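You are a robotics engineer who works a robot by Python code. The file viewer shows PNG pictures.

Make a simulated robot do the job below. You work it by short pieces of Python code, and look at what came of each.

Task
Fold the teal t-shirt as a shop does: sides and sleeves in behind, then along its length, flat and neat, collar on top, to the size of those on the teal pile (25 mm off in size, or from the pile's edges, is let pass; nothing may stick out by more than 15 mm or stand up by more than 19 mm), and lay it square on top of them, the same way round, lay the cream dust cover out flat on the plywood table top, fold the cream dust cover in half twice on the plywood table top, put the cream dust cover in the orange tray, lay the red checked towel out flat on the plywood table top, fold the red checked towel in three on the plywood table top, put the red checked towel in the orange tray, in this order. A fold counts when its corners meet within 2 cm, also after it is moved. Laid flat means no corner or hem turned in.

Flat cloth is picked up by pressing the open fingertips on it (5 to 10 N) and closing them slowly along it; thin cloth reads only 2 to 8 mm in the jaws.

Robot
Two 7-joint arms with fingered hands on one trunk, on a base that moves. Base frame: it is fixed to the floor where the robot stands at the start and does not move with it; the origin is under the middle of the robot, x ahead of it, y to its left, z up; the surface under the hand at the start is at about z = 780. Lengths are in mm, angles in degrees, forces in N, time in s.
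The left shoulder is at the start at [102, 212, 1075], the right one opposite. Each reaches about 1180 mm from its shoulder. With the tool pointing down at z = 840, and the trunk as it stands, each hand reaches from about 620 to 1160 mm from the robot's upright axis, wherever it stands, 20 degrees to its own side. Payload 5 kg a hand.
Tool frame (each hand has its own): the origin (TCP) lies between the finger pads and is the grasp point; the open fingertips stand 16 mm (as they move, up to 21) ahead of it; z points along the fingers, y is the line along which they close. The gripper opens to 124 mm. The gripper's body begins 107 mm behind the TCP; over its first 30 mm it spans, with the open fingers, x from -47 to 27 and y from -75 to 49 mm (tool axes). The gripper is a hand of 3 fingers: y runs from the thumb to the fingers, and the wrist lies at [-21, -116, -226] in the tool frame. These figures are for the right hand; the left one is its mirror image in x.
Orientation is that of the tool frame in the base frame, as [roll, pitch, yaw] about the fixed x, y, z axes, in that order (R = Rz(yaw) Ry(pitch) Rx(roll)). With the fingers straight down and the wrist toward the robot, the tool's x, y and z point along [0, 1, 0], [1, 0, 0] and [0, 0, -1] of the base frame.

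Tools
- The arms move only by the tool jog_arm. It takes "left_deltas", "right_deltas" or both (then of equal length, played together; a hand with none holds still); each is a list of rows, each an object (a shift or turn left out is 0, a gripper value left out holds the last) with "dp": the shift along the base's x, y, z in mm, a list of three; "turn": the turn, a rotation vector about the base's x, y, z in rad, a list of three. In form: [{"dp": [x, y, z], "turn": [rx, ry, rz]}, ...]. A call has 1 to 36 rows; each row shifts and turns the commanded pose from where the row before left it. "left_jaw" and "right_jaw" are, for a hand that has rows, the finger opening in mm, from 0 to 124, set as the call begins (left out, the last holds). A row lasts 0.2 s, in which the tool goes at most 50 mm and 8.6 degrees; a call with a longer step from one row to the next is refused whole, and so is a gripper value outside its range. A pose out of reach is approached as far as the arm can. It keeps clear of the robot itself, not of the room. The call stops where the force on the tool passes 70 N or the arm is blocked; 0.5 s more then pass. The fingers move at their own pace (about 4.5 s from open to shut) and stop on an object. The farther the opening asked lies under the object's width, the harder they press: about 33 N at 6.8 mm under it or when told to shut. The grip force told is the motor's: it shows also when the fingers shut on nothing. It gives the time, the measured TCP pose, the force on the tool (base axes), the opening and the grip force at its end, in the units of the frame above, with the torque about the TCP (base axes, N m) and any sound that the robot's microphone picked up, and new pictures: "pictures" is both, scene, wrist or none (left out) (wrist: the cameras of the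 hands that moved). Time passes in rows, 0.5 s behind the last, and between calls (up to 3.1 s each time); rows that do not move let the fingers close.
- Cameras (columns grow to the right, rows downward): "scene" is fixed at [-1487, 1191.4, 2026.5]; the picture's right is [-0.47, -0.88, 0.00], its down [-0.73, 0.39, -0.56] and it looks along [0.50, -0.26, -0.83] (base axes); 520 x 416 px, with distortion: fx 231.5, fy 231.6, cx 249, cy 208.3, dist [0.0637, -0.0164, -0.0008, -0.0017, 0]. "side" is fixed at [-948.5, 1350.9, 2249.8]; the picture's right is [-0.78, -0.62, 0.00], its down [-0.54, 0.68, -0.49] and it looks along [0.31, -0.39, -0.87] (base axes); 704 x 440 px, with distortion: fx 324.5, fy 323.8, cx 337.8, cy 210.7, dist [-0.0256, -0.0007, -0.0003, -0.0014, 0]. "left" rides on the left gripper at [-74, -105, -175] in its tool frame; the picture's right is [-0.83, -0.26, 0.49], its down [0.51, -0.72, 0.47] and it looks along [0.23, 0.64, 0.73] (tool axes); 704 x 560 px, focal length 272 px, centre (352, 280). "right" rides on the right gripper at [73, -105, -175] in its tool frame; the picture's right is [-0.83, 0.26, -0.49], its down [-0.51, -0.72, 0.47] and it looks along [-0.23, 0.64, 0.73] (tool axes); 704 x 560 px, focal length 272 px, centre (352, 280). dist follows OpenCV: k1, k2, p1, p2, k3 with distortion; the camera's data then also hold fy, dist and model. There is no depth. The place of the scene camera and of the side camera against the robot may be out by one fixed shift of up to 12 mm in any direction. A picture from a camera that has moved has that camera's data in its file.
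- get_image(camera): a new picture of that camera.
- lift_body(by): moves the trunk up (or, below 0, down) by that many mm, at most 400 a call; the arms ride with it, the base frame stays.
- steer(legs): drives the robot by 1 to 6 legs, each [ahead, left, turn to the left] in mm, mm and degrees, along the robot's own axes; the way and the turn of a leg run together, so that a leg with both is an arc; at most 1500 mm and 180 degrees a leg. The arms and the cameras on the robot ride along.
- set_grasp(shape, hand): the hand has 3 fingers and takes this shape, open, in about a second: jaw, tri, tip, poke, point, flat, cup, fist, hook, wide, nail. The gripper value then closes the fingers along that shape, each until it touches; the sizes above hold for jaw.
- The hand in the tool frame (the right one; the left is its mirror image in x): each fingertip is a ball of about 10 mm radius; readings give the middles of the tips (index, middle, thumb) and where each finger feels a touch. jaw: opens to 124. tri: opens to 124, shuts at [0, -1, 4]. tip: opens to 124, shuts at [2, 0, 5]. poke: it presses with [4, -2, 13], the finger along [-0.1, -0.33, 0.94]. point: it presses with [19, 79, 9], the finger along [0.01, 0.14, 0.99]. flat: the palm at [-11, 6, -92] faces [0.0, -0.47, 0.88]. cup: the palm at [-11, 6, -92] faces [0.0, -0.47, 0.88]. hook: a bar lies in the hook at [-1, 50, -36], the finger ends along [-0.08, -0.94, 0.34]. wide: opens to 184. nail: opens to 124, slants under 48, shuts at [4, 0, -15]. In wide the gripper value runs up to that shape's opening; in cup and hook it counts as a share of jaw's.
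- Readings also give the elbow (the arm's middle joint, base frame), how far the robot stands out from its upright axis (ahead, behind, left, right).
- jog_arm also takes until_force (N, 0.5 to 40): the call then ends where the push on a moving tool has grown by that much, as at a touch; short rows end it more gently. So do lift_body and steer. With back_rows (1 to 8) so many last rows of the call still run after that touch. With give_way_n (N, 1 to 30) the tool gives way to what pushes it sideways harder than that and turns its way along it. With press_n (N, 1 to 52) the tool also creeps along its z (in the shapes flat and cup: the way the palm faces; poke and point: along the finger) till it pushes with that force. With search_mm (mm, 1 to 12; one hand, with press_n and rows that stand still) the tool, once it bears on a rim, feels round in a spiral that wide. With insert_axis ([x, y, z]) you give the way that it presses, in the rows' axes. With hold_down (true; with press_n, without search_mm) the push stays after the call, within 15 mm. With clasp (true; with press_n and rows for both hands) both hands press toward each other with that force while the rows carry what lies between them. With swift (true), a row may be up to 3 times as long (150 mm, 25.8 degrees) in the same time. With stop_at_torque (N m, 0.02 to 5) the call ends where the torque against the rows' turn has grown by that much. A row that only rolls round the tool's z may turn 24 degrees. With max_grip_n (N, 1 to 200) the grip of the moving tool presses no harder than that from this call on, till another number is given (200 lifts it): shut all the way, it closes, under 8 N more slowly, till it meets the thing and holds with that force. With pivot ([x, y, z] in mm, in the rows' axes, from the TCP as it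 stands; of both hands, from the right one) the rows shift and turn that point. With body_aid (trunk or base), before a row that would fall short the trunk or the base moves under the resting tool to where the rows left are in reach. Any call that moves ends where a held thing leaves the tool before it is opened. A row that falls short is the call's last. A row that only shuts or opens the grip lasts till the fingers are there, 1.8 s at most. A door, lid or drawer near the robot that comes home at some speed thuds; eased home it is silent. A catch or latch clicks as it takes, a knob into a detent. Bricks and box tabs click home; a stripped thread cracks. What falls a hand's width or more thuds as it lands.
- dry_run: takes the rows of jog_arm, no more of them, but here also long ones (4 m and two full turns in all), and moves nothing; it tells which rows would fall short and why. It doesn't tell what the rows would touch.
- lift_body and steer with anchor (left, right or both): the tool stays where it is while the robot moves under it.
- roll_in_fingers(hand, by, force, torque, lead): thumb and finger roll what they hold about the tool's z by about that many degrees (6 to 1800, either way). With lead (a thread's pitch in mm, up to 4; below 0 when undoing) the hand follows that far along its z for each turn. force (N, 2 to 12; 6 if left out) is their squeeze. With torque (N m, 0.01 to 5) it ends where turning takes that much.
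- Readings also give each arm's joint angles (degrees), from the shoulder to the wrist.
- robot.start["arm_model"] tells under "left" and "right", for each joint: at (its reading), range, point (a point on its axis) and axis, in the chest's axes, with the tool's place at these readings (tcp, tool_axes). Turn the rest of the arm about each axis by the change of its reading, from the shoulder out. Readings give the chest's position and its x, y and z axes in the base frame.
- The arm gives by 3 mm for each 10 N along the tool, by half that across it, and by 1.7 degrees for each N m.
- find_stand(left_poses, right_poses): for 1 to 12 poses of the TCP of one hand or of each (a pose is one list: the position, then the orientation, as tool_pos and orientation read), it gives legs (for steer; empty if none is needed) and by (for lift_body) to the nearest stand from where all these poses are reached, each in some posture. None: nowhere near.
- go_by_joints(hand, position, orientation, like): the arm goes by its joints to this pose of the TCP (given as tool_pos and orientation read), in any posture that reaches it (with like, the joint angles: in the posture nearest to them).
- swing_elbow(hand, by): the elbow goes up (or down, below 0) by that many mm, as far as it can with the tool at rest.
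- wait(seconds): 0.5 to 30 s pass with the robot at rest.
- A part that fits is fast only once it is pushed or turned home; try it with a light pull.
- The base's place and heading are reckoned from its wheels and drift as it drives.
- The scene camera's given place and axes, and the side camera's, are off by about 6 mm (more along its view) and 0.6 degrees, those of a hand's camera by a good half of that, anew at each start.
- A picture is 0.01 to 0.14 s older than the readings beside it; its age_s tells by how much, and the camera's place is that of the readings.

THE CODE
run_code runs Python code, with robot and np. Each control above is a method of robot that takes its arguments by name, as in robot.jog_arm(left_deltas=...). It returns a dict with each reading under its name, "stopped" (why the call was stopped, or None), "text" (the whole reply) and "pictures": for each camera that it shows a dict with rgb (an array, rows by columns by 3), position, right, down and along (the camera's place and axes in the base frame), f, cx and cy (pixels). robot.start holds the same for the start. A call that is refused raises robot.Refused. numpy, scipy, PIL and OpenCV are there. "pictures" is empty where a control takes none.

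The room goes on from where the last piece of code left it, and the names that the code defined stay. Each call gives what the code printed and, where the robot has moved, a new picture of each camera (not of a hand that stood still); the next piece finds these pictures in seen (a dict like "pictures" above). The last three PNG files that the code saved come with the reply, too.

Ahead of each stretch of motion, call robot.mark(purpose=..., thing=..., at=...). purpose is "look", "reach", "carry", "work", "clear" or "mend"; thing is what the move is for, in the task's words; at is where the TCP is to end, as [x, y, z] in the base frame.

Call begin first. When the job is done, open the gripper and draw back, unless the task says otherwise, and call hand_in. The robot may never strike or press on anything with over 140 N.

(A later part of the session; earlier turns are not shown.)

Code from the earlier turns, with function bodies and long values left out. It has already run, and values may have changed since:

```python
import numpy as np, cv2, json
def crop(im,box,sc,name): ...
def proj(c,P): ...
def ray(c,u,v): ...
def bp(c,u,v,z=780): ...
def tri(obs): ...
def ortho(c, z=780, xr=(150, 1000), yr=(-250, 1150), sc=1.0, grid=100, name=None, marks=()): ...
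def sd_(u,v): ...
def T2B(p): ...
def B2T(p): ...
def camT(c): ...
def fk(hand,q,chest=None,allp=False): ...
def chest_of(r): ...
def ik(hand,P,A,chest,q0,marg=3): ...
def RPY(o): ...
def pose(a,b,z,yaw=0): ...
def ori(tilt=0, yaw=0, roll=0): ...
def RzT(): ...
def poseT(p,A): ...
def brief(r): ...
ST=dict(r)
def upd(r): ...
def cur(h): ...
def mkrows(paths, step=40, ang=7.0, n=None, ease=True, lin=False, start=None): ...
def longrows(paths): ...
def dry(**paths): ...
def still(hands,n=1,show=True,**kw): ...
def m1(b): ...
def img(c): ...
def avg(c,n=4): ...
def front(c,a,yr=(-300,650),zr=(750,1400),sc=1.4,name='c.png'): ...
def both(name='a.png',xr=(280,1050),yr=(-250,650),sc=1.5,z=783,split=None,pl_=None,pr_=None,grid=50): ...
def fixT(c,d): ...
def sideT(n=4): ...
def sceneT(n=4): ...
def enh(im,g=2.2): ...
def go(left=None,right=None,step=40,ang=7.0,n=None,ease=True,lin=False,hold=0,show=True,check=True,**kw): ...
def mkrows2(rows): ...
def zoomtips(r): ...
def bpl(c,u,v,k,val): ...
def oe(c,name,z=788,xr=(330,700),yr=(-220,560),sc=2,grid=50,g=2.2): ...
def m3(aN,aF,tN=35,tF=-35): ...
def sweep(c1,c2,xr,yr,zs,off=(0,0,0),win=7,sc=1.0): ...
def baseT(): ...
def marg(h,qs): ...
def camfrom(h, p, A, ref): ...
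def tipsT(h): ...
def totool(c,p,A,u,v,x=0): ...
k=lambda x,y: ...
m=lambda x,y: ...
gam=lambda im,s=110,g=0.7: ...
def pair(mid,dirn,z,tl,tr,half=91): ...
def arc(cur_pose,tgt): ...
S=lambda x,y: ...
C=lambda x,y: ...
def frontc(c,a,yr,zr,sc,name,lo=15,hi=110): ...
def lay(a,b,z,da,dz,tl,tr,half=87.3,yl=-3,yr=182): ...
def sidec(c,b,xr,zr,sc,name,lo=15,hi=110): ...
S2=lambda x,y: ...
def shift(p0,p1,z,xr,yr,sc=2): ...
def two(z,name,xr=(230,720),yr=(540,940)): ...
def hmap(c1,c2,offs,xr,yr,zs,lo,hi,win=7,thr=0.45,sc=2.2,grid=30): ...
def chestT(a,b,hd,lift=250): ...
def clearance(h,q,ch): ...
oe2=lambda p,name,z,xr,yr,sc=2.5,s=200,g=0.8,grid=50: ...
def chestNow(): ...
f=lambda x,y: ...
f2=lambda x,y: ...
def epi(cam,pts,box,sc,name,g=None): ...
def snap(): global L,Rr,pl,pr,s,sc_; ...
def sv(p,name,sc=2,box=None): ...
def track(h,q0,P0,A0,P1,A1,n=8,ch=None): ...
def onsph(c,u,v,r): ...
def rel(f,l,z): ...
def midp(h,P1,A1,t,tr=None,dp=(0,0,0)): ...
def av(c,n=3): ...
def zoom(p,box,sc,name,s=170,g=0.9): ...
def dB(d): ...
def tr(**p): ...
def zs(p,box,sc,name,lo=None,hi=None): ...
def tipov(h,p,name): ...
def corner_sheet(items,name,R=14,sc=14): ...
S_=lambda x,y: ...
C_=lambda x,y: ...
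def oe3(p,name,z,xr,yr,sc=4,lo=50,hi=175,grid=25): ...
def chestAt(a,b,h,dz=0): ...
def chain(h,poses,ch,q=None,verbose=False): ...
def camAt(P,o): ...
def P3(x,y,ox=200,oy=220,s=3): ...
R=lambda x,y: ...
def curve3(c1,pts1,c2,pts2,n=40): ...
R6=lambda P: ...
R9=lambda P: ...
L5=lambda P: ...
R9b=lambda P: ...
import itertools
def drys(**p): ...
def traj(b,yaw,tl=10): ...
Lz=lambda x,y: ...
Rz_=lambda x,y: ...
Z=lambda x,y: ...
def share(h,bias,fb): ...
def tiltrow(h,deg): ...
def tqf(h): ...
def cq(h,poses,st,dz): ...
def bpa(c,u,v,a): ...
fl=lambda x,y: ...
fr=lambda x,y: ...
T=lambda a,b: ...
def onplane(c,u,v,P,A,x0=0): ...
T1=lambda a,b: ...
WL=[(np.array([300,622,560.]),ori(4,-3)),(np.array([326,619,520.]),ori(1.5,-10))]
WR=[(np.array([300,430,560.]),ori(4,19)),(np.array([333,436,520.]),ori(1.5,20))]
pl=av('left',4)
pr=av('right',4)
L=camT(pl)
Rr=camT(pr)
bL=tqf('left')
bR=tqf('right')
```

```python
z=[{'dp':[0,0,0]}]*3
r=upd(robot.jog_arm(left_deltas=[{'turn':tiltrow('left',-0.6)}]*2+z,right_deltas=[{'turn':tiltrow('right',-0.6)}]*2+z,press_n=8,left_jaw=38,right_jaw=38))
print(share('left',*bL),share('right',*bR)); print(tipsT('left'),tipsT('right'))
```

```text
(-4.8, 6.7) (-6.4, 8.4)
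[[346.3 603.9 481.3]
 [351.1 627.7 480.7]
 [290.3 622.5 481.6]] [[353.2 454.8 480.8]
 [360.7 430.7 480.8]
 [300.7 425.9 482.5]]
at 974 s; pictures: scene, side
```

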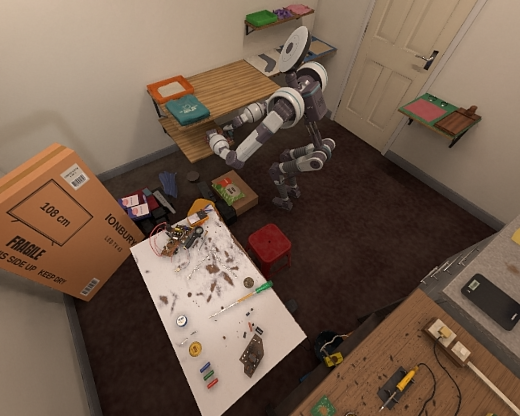

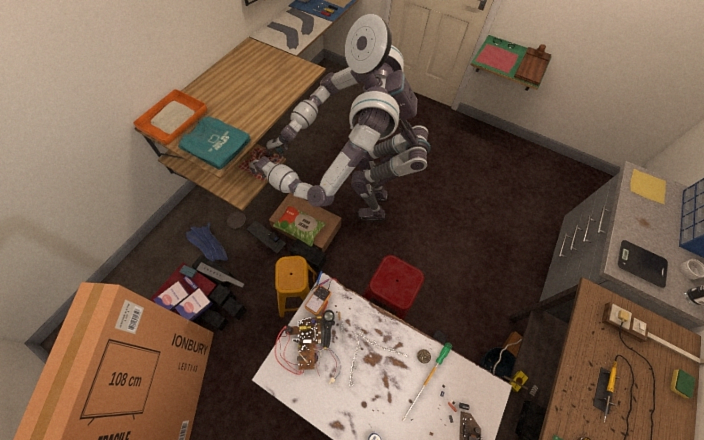

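```python
still(['left','right'],12,press_n=8,left_jaw=0,right_jaw=0)
Pl,Al=cur('left'); Pr,Ar=cur('right')
robot.mark(purpose='carry',thing='red checked towel',at=list(map(float,T2B(np.array([200,400,900.])))))
go(left=[(Pl+[-3,0,15],Al),(Pl+[-35,10,50],ori(8,-8))],right=[(Pr+[-3,0,15],Ar),(Pr+[-45,-10,50],ori(8,18))],step=12)
pl=av('left',3); pr=av('right',3); L=camT(pl); Rr=camT(pr)
zs(pl,(300,100,700,450),3,'l.png',0,150); zs(pr,(40,100,440,450),3,'r.png',0,150)
```

```text
stopped: None | t 978.7
left T [319.9 617.  485.9] ori [179.5, 0.2, 86.4] F [-0.4, -0.4, 9.9] open 0.0 grip 33.6 q [63.6, 34.5, -45.9, 81.7, 46.3, -46.0, -2.4] elb [-227.  697.  785.]
right T [328.9 436.5 485.5] ori [180.0, -0.4, 116.5] F [-1.1, -0.6, 7.6] open 0.0 grip 32.7 q [77.6, 25.5, -79.1, 90.3, 12.0, -67.7, 77.0] elb [177. -53. 810.]
stopped: None | t 980.9
left T [284.2 628.  530.1] ori [171.9, -0.1, 88.2] F [0.1, 0.7, 0.3] open 0.0 grip 33.3 q [56.6, 41.2, -41.0, 93.5, 43.1, -41.0, 3.1] elb [-295.  721.  792.]
right T [284.5 425.6 531.4] ori [172.3, 0.1, 114.0] F [0.5, 0.1, -0.1] open 0.0 grip 33.0 q [75.3, 27.8, -80.3, 102.6, 0.7, -77.9, 84.4] elb [166. -77. 802.]
at 981 s; pictures: scene, right, left, side, l.png, r.png
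```

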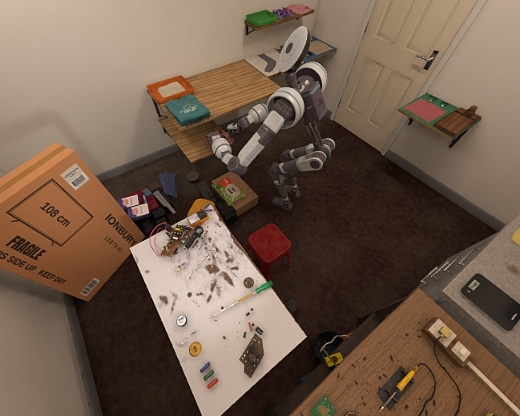

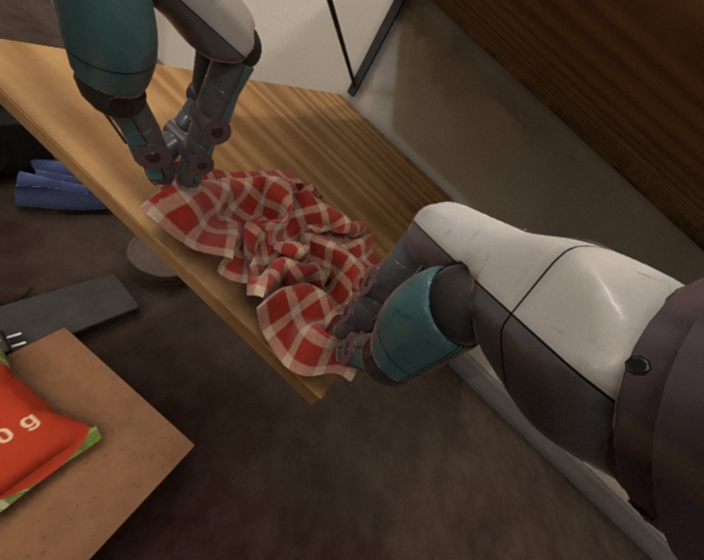

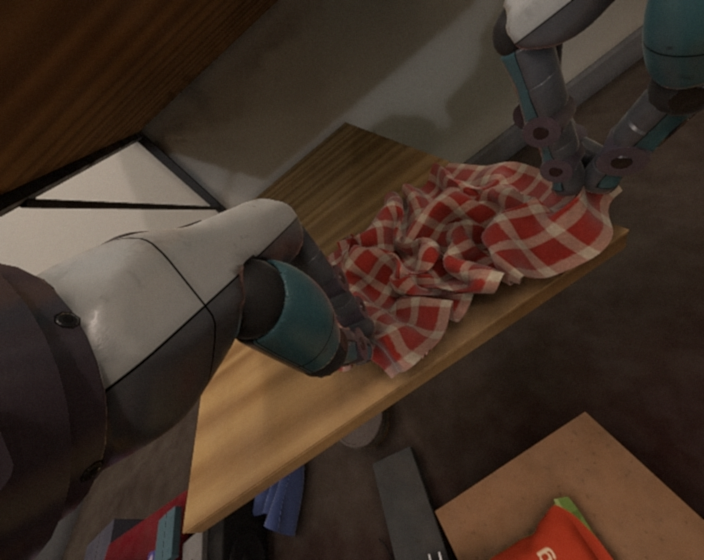

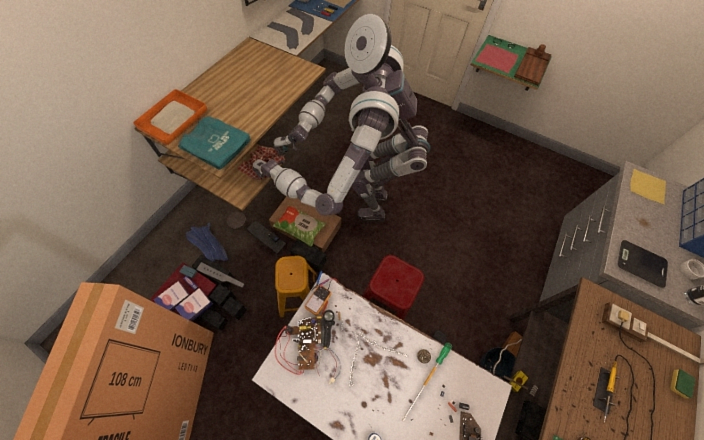

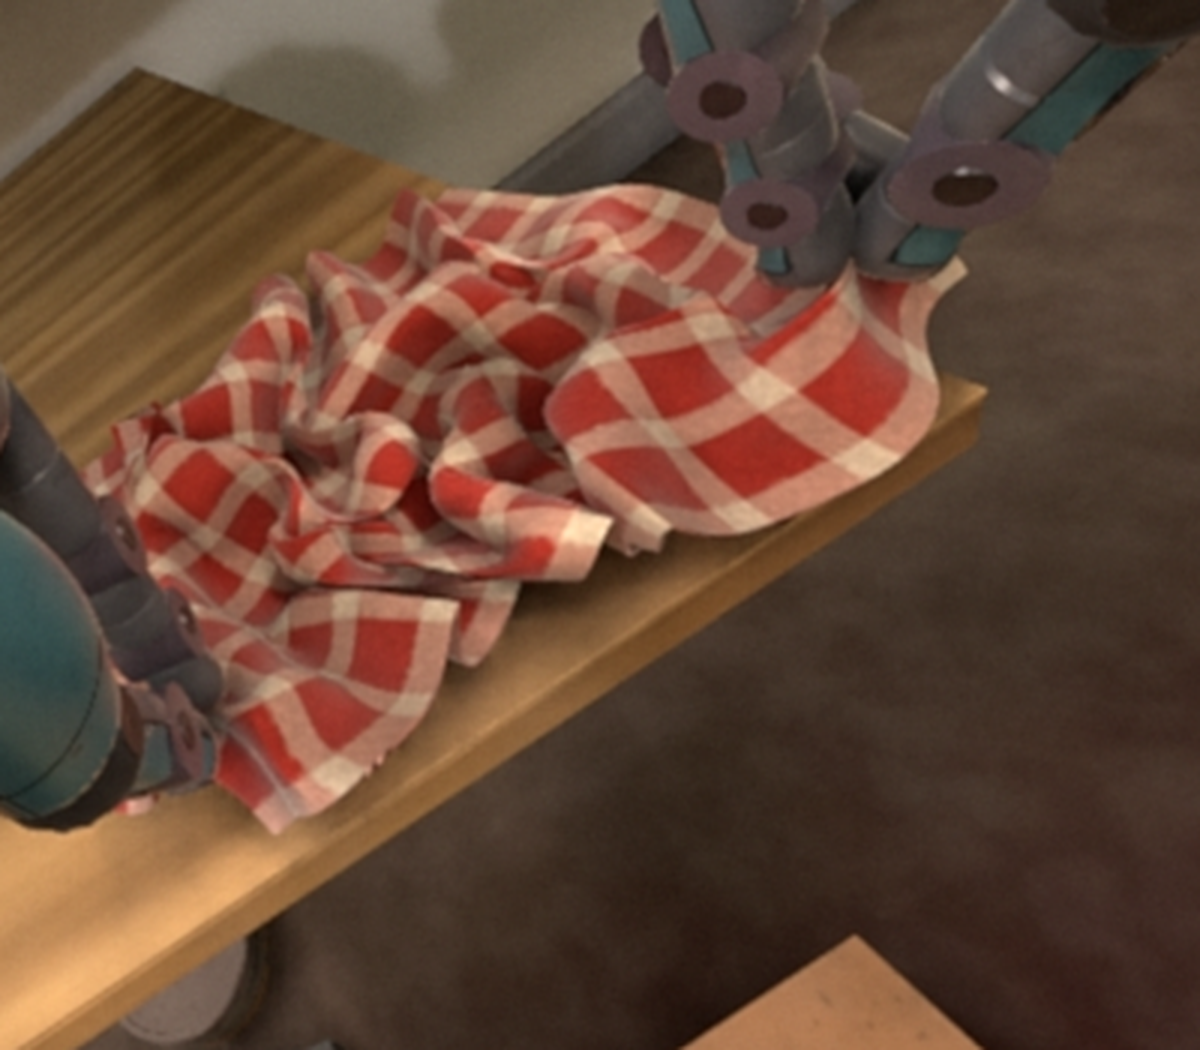

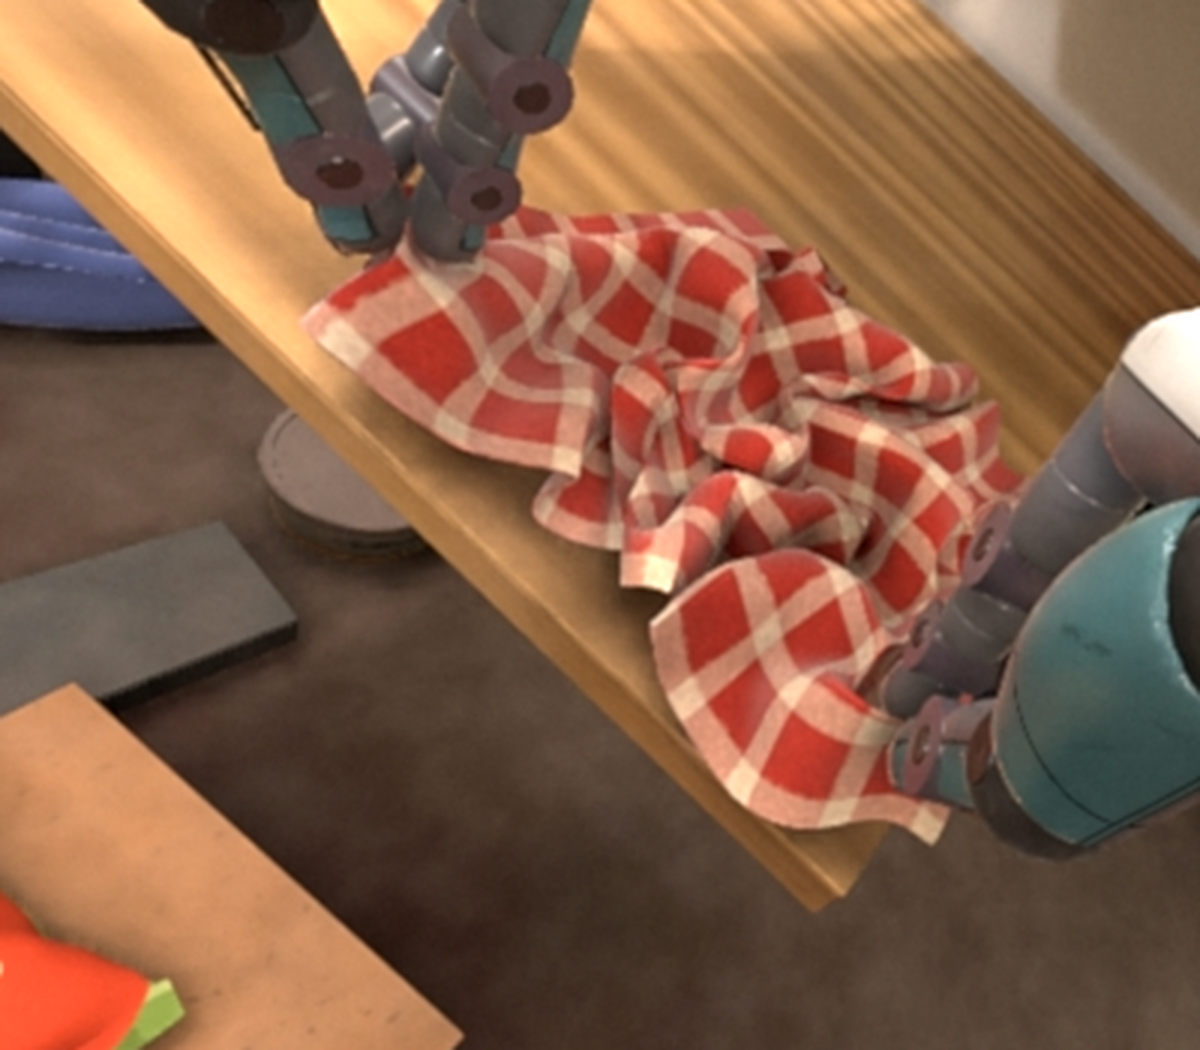

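```python
WL=[(np.array([232,640,600.]),ori(12,-2)),(np.array([215,655,770.]),ori(18,0))]
WR=[(np.array([232,410,600.]),ori(12,18)),(np.array([215,400,770.]),ori(18,18))]
go(left=WL,right=WR,step=22)
r=upd(robot.lift_body(by=170)); brief(r)
pl=av('left',3); pr=av('right',3); L=camT(pl); Rr=camT(pr)
sv(pl,'l.png',1.5); sv(pr,'r.png',1.5)
```

```text
stopped: None | t 984.1
left T [214.3 654.4 769.4] ori [162.3, 0.1, 96.6] F [0.1, 0.8, 0.2] open 0.0 grip 32.7 q [49.6, 56.0, -23.7, 122.2, 40.1, -51.3, 23.4] elb [-387.  782.  868.]
right T [214.7 399.2 770. ] ori [161.7, 0.2, 114.2] F [0.6, 0.2, -0.9] open 0.0 grip 33.6 q [81.9, 29.9, -76.4, 131.8, -1.2, -104.5, 80.3] elb [202. -80. 846.]
stopped: None | t 986.9
left T [215.1 655.1 938.8] ori [162.4, 0.0, 96.3] F [-0.1, 0.9, 0.7] open 0.0 grip 32.8 q [40.5, 51.9, -24.5, 116.9, 42.0, -52.4, 18.4] elb [-388.  758. 1023.]
right T [214.9 399.6 938.7] ori [161.6, 0.1, 114.1] F [0.8, 0.2, -0.4] open 0.0 grip 33.4 q [40.3, 13.3, -44.4, 127.4, -19.0, -94.8, 45.2] elb [-14. -35. 865.]
at 988 s; pictures: scene, right, left, side, l.png, r.png
```

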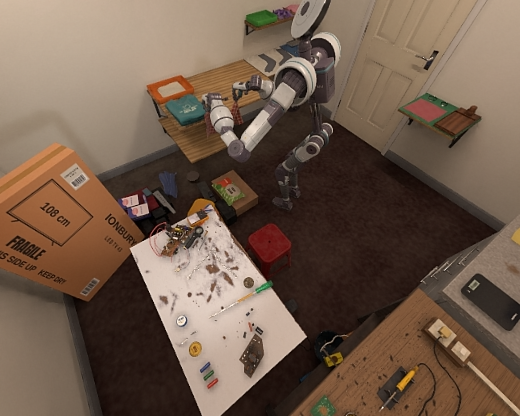

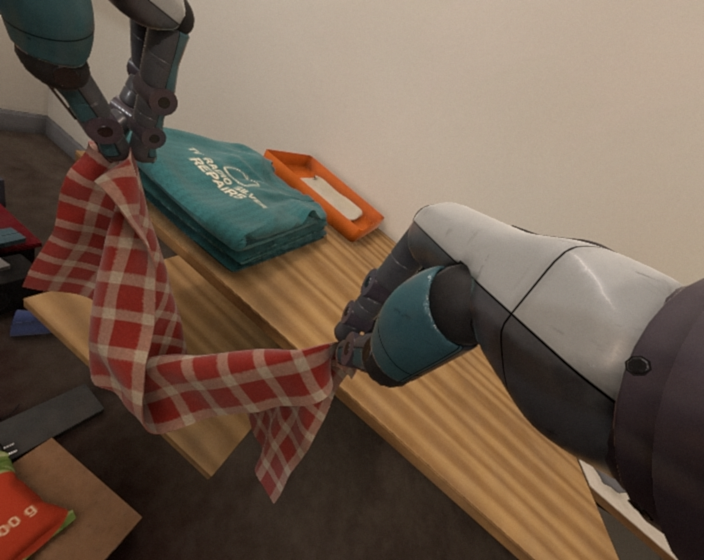

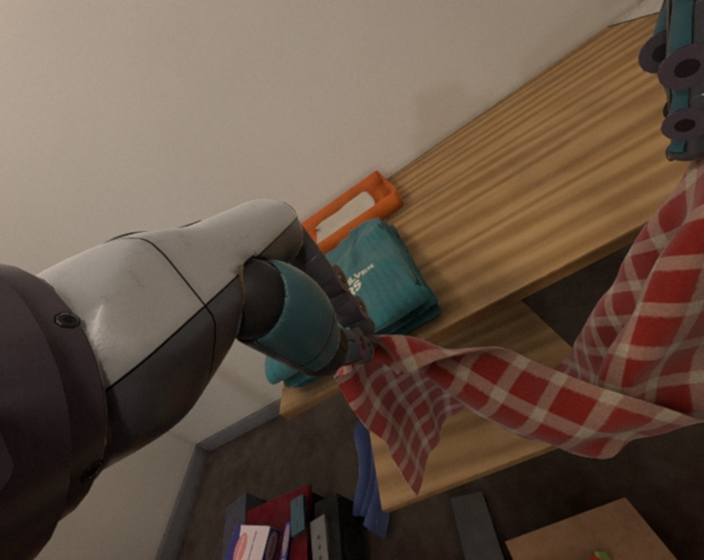

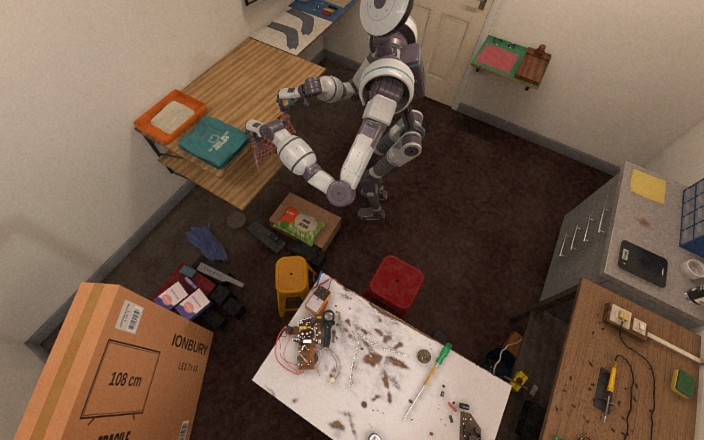

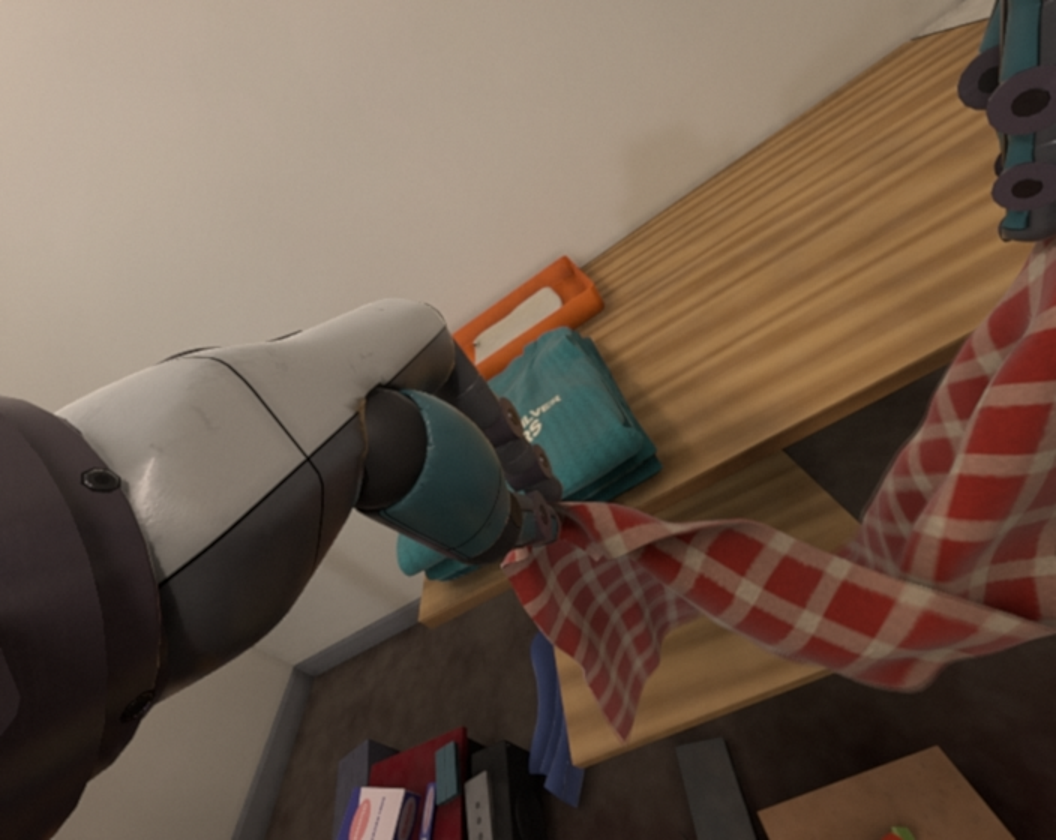

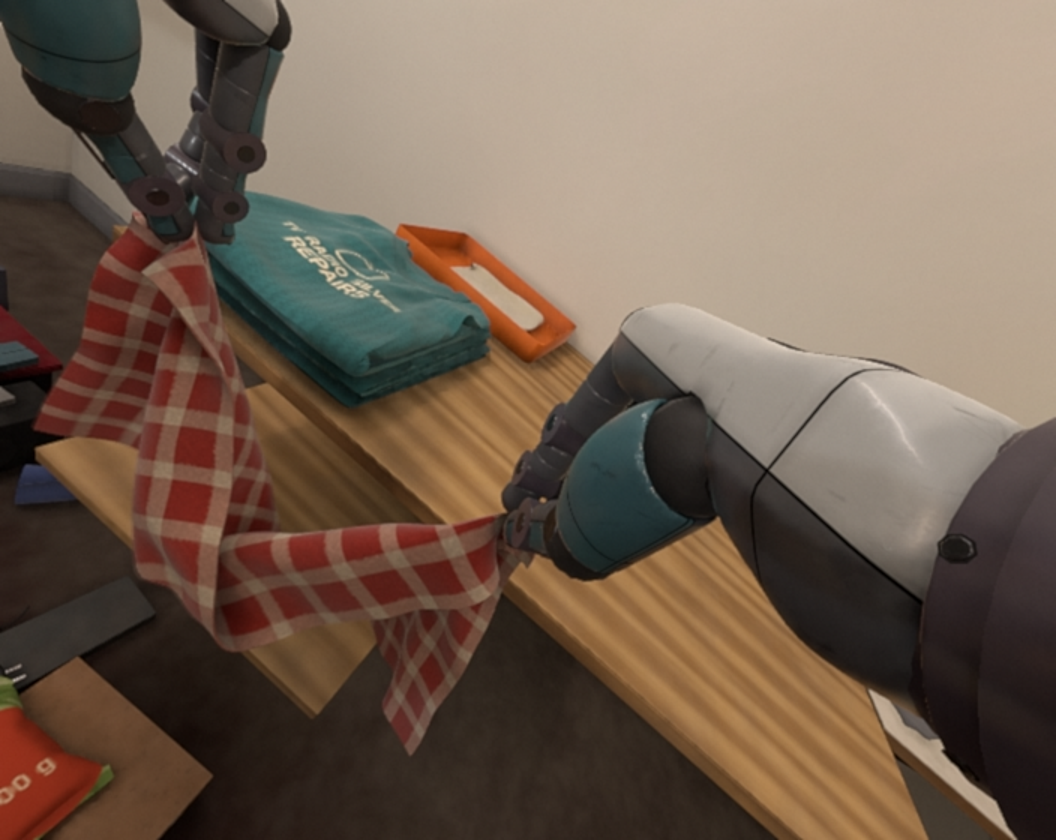

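```python
print(T((624,740),(36,430)))
print(ST['text'][ST['text'].find('trunk travel'):][:260])
ql=np.array(ST['left_joint angles']); qr=np.array(ST['right_joint angles'])
res=[]
for st in itertools.product((-200,-100,-20),(-250,-120,0),(20,35,50)):
    PL=[([380,420,1110],ori(15,55)),([380,400,1050],ori(15,60)),([380,150,805],ori(10,65))]
    PR=[([780,420,1110],ori(15,80)),([780,400,1050],ori(15,80)),([780,150,805],ori(10,85))]
    o1=cq('left',PL,st,170); o2=cq('right',PR,st,170)
    e=max([e for q,e in o1+o2]); 
    if e<1: print(st,[ (q[3],q[5]) for q,_ in o1],[(q[3],q[5]) for q,_ in o2])
```

```text
(array([190.6047882 , 726.90240633, 690.27835875]), [array([-0.2, -1.1]), array([-1.3,  0.4])])
trunk travel left (down, up): [-489.0, 74.0]
robot x, y, heading: [-356.7, 111.2, 28.5]
stands out: [750.0, 260.0, 680.0, 390.0]
chest position: [-326.1, 130.2, 1308.3]
chest axes: [[0.82, 0.4456, -0.3592], [-0.4775, 0.8786, -0.0002], [0.3155, 0.1717, 0.9333]]
(-200, 0, 50) [(103, -95), (99, -94), (70, -87)] [(50, -61), (47, -58), (13, -62)]
(-100, -250, 50) [(102, -81), (100, -80), (89, -77)] [(24, -49), (24, -47), (35, -50)]
(-100, -120, 35) [(121, -95), (117, -94), (97, -89)] [(41, -55), (39, -53), (36, -55)]
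(-100, -120, 50) [(112, -91), (109, -90), (90, -85)] [(59, -57), (58, -54), (52, -52)]
(-100, 0, 20) [(134, -108), (129, -107), (99, -99)] [(44, -59), (43, -57), (27, -59)]
(-100, 0, 35) [(126, -104), (121, -103), (92, -95)] [(62, -60), (61, -57), (48, -58)]
(-100, 0, 50) [(118, -100), (114, -98), (87, -91)] [(74, -59), (73, -55), (58, -54)]
(-20, -250, 35) [(120, -84), (118, -84), (106, -81)] [(27, -48), (27, -45), (43, -49)]
(-20, -250, 50) [(112, -82), (110, -81), (100, -78)] [(52, -53), (52, -49), (58, -45)]
(-20, -120, 20) [(137, -97), (134, -96), (111, -92)] [(44, -54), (43, -52), (45, -53)]
(-20, -120, 35) [(130, -96), (127, -95), (106, -90)] [(62, -57), (61, -53), (60, -50)]
(-20, -120, 50) [(123, -93), (120, -91), (101, -85)] [(75, -57), (74, -53), (70, -44)]
(-20, 0, 35) [(136, -106), (131, -104), (102, -96)] [(79, -60), (77, -56), (68, -51)]
(-20, 0, 50) [(129, -102), (125, -99), (97, -92)] [(89, -57), (87, -53), (75, -46)]
at 988 s; pictures: none, as the robot has not moved
```

```python
for st in itertools.product((-160,-100,-40),(-200,-100),(35,45,55)):
    PL=[([380,420,1110],ori(15,55)),([380,400,1050],ori(15,60)),([380,150,805],ori(10,65))]
    PR=[([790,420,1110],ori(15,80)),([790,400,1050],ori(15,80)),([790,150,805],ori(10,85))]
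    o1=cq('left',PL,st,0); o2=cq('right',PR,st,0)
    e=max([e for q,e in o1+o2]); 
    if e<1: print(st,[ (q[3],q[5]) for q,_ in o1],[(q[3],q[5]) for q,_ in o2])
```

```text
(-160, -200, 55) [(99, -96), (99, -96), (96, -98)] [(31, -64), (36, -63), (53, -64)]
(-160, -100, 35) [(118, -112), (117, -112), (105, -109)] [(21, -63), (29, -63), (45, -68)]
(-160, -100, 45) [(112, -108), (111, -108), (101, -108)] [(43, -69), (46, -67), (55, -67)]
(-160, -100, 55) [(106, -104), (105, -104), (96, -104)] [(54, -71), (57, -68), (61, -66)]
(-100, -200, 45) [(113, -102), (114, -102), (110, -104)] [(39, -64), (44, -62), (61, -64)]
(-100, -200, 55) [(107, -99), (108, -99), (105, -101)] [(52, -68), (56, -65), (68, -62)]
(-100, -100, 35) [(126, -112), (126, -112), (114, -112)] [(49, -68), (52, -66), (62, -67)]
(-100, -100, 45) [(121, -111), (120, -111), (109, -109)] [(60, -71), (63, -68), (70, -65)]
(-100, -100, 55) [(115, -108), (114, -108), (105, -107)] [(69, -73), (71, -69), (75, -64)]
(-40, -200, 35) [(127, -105), (127, -106), (122, -108)] [(43, -64), (48, -62), (67, -64)]
(-40, -200, 45) [(121, -104), (122, -104), (118, -106)] [(56, -68), (60, -65), (74, -62)]
(-40, -200, 55) [(115, -101), (116, -101), (114, -102)] [(66, -70), (69, -67), (80, -60)]
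(-40, -100, 35) [(134, -112), (134, -112), (121, -112)] [(64, -71), (66, -68), (76, -65)]
(-40, -100, 45) [(129, -112), (128, -112), (117, -112)] [(73, -73), (75, -70), (82, -63)]
(-40, -100, 55) [(123, -111), (123, -110), (114, -110)] [(80, -74), (82, -70), (86, -61)]
at 988 s; pictures: none, as the robot has not moved
```

```python
WL=[(np.array([222,605,1040.]),ori(22,4)),(np.array([250,550,1110.]),ori(25,10)),(np.array([395,425,1115.]),ori(25,22))]
WR=[(np.array([232,305,1040.]),ori(20,20)),(np.array([350,225,1110.]),ori(20,30)),(np.array([712,240,1115.]),ori(20,52))]
print([round(np.linalg.norm(a[0]-b[0])) for a,b in zip(WL,WR)])
print(drys(left=WL,right=WR))
print(cq('left',WL,baseT(),0),cq('right',WR,baseT(),0))
```

```text
[300, 340, 367]
every row is in reach
[([46, 48, -23, 126, 35, -65, 28], 0.0), ([56, 39, -27, 130, 25, -80, 36], 0.0), ([69, 15, -43, 112, 1, -92, 45], 0.0)] [([43, 20, -33, 140, -6, -102, 38], 0.0), ([49, 30, -13, 133, 24, -93, 25], 0.0), ([81, 24, -13, 60, 54, -68, -30], 0.0)]
at 988 s; pictures: scene, side
```

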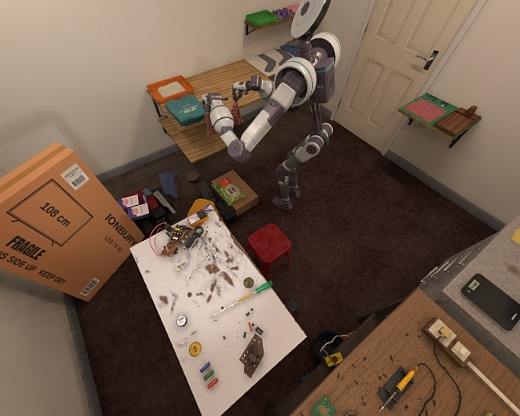

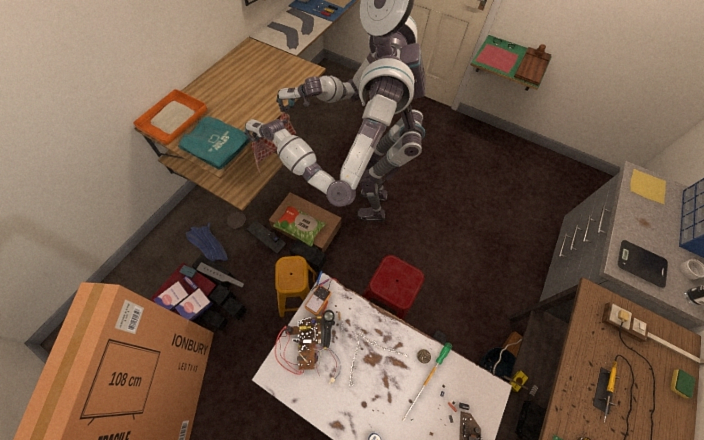

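```python
p,e=T((915,690),(138,570)); print(p,e)
p2,e2=T((1056,632),(222,645)); print(p2,e2)
Pl=cur('left')[0]; Pr=cur('right')[0]
tot=np.linalg.norm(p-Pl)+np.linalg.norm(p2-p)+np.linalg.norm(p2-Pr); print(tot)
if tot>400:
    go(left=WL,right=WR,step=28,ang=5)
    pl=av('left',3); pr=av('right',3); L=camT(pl); Rr=camT(pr)
    ps=av('side',3); zs(ps,(150,20,400,220),4.5,'s.png',0,200)
```

```text
[136.14331064 539.03319783 789.88945026] [array([-0.7, -1.1]), array([-1. ,  0.6])]
[137.5475766  476.97654465 791.30234103] [array([1.2, 1.4]), array([ 1.1, -0.9])]
450.23158900796943
stopped: None | t 994.4
left T [ 394.8  424.6 1116. ] ori [154.7, 0.0, 118.4] F [0.3, 1.1, -0.3] open 0.0 grip 32.7 q [68.9, 14.7, -43.2, 112.1, 0.5, -91.5, 45.1] elb [ -72.  596. 1005.]
right T [ 712.   240.  1115.8] ori [159.9, 0.1, 148.3] F [0.6, 0.9, -0.4] open 0.0 grip 33.4 q [81.4, 25.0, -14.7, 60.0, 56.0, -66.7, -29.5] elb [ 229.  -52. 1114.]
at 996 s; pictures: scene, right, left, side, s.png
```

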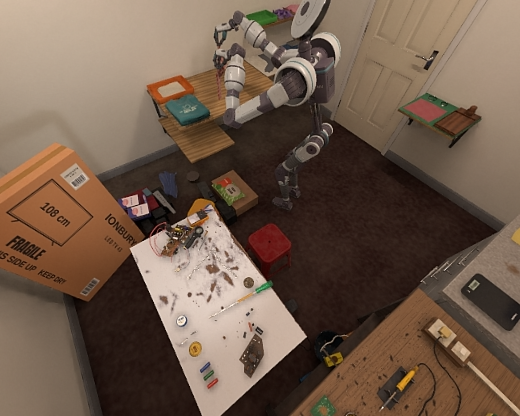

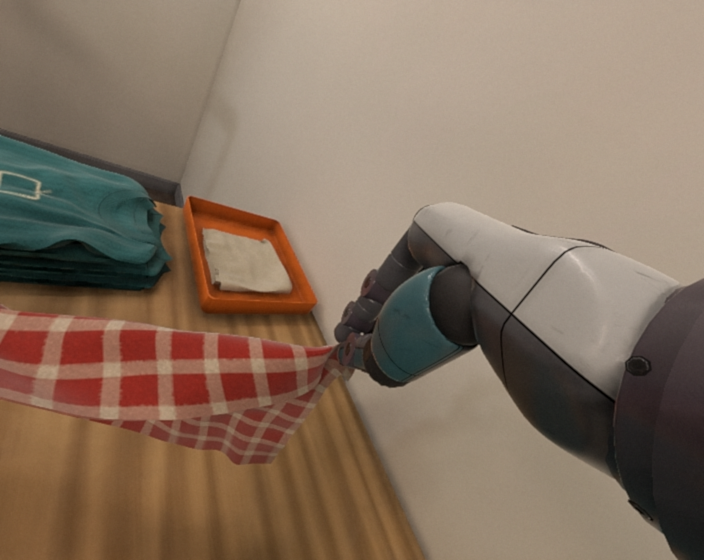

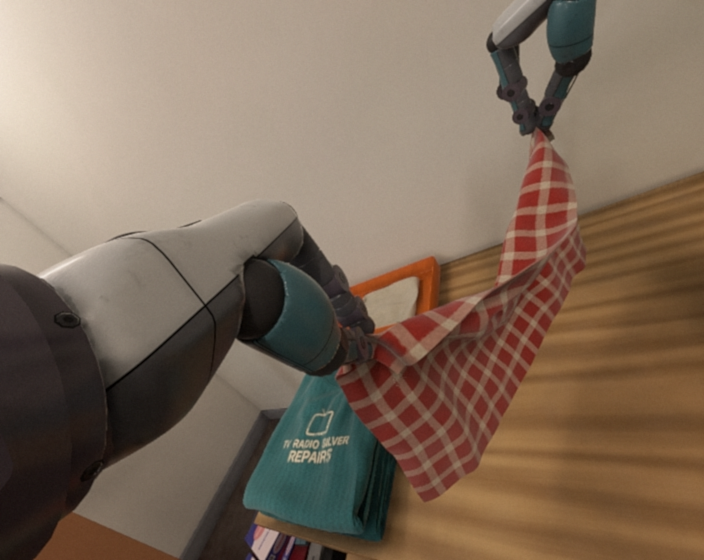

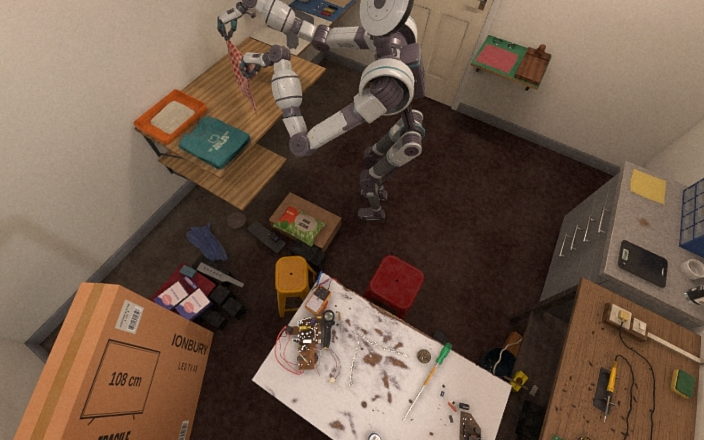

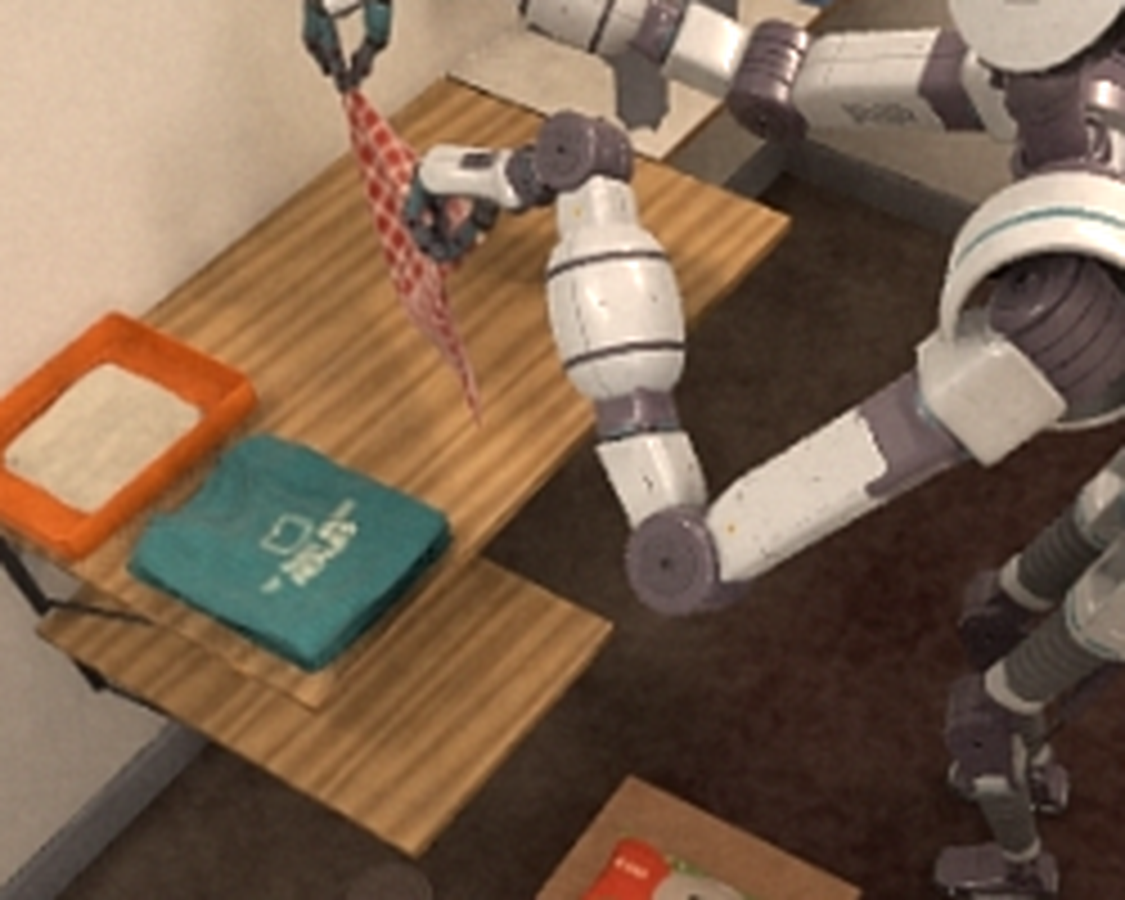

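```python
robot.mark(purpose='carry',thing='red checked towel',at=list(map(float,T2B(np.array([790,150,805.])))))
r=upd(robot.steer(legs=[arc(baseT(),(-125,-175,52))])); brief(r); print(baseT())
pl=av('left',3); pr=av('right',3); L=camT(pl); Rr=camT(pr)
sv(pl,'l.png',1.5); sv(pr,'r.png',1.5)
```

```text
stopped: None | t 1000.0
left T [ 371.3  436.1 1116.1] ori [154.7, 0.0, 148.4] F [-0.2, 0.8, 0.3] open 0.0 grip 33.1 q [68.9, 14.7, -43.2, 112.1, 0.5, -91.6, 45.1] elb [-118.  352. 1005.]
right T [ 737.8  434.9 1115.6] ori [159.9, 0.1, 178.3] F [0.1, 1.2, -0.5] open 0.0 grip 33.1 q [81.4, 25.0, -14.7, 60.0, 56.0, -66.7, -29.5] elb [ 466.  -61. 1114.]
(np.float64(-130.30974324294996), np.float64(-172.44193462135726), 52.5)
at 1001 s; pictures: scene, right, left, side, l.png, r.png
```

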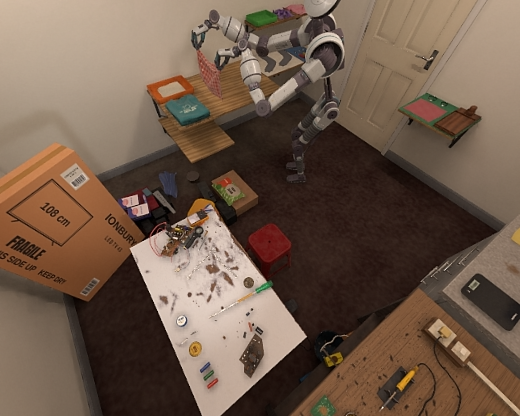

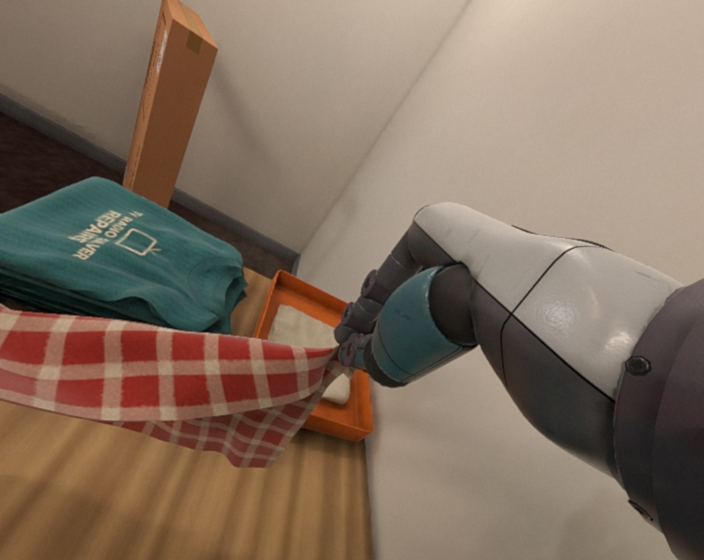

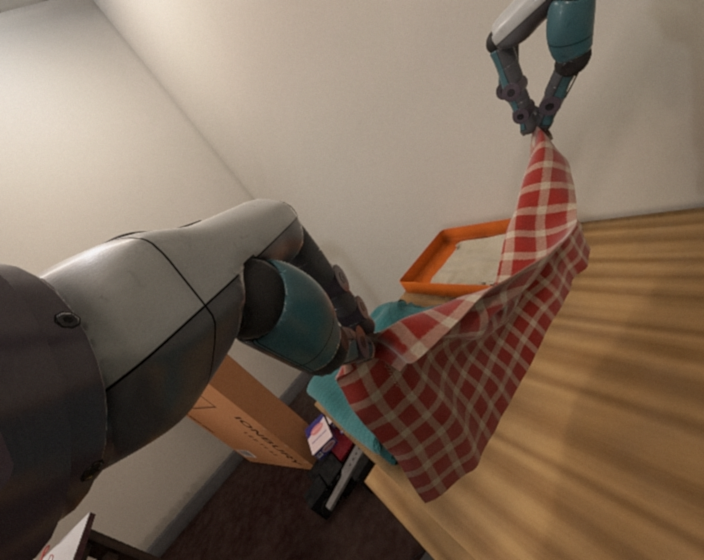

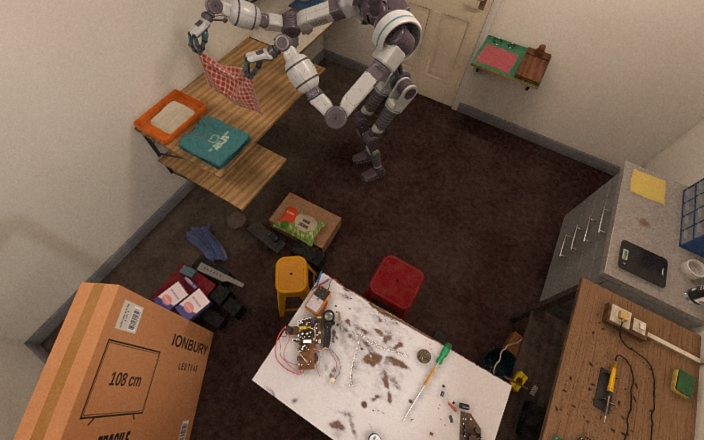

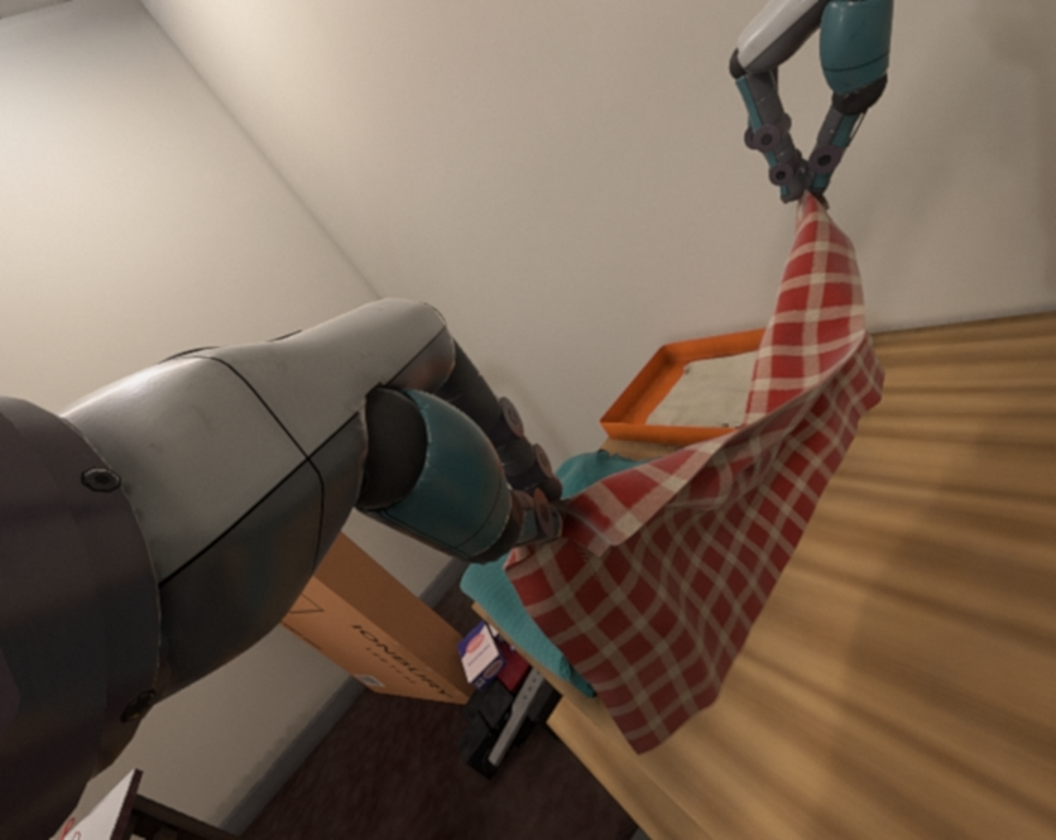

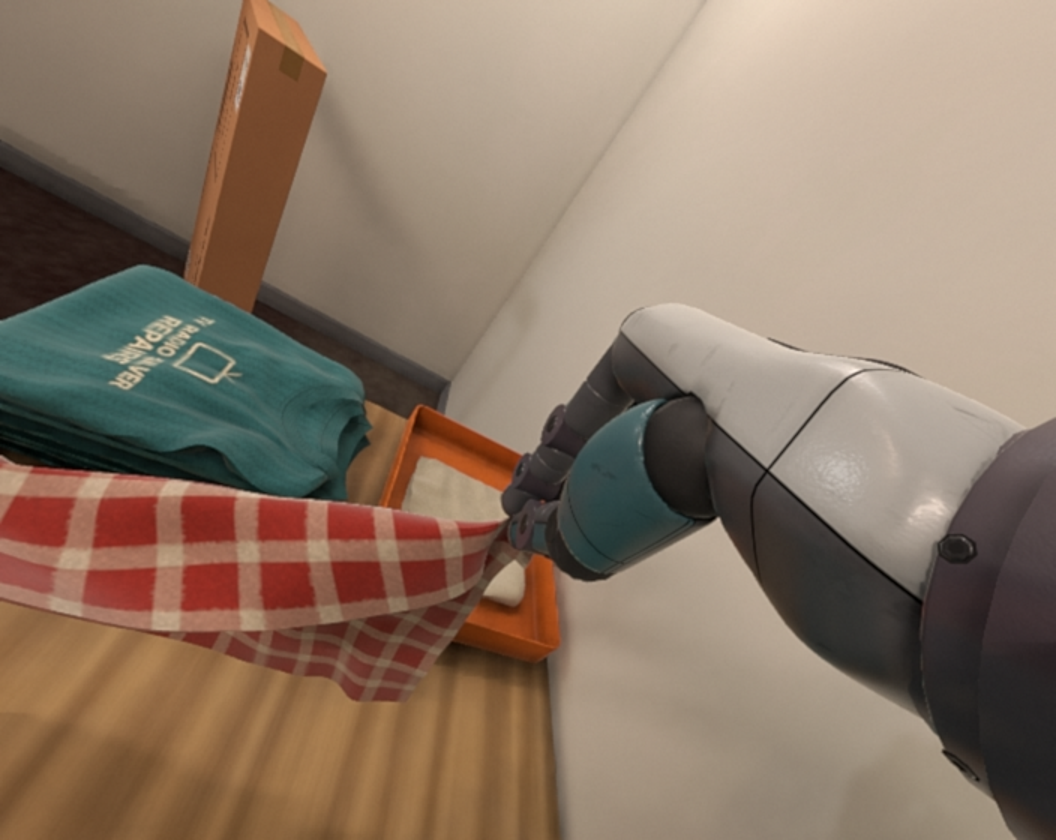

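```python
go(left=[(np.array([385,425,1090.]),ori(18,58))],right=[(np.array([790,425,1090.]),ori(14,85))],step=10)
pl=av('left',3); pr=av('right',3); L=camT(pl); Rr=camT(pr)
sv(pl,'l.png',1.5); sv(pr,'r.png',1.5)
```

```text
stopped: None | t 1002.6
left T [ 384.9  425.2 1089.4] ori [161.8, 0.1, 154.3] F [-0.5, 0.8, 0.3] open 0.0 grip 32.7 q [71.8, 12.1, -46.5, 107.0, 2.0, -98.6, 51.0] elb [ -91.  351. 1020.]
right T [ 789.8  425.3 1090.6] ori [165.8, 0.0, -178.8] F [-0.1, 1.0, -0.3] open 0.0 grip 32.7 q [90.5, 23.6, -16.4, 39.9, 58.3, -68.4, -42.4] elb [ 475.  -30. 1177.]
at 1003 s; pictures: scene, right, left, side, l.png, r.png
```

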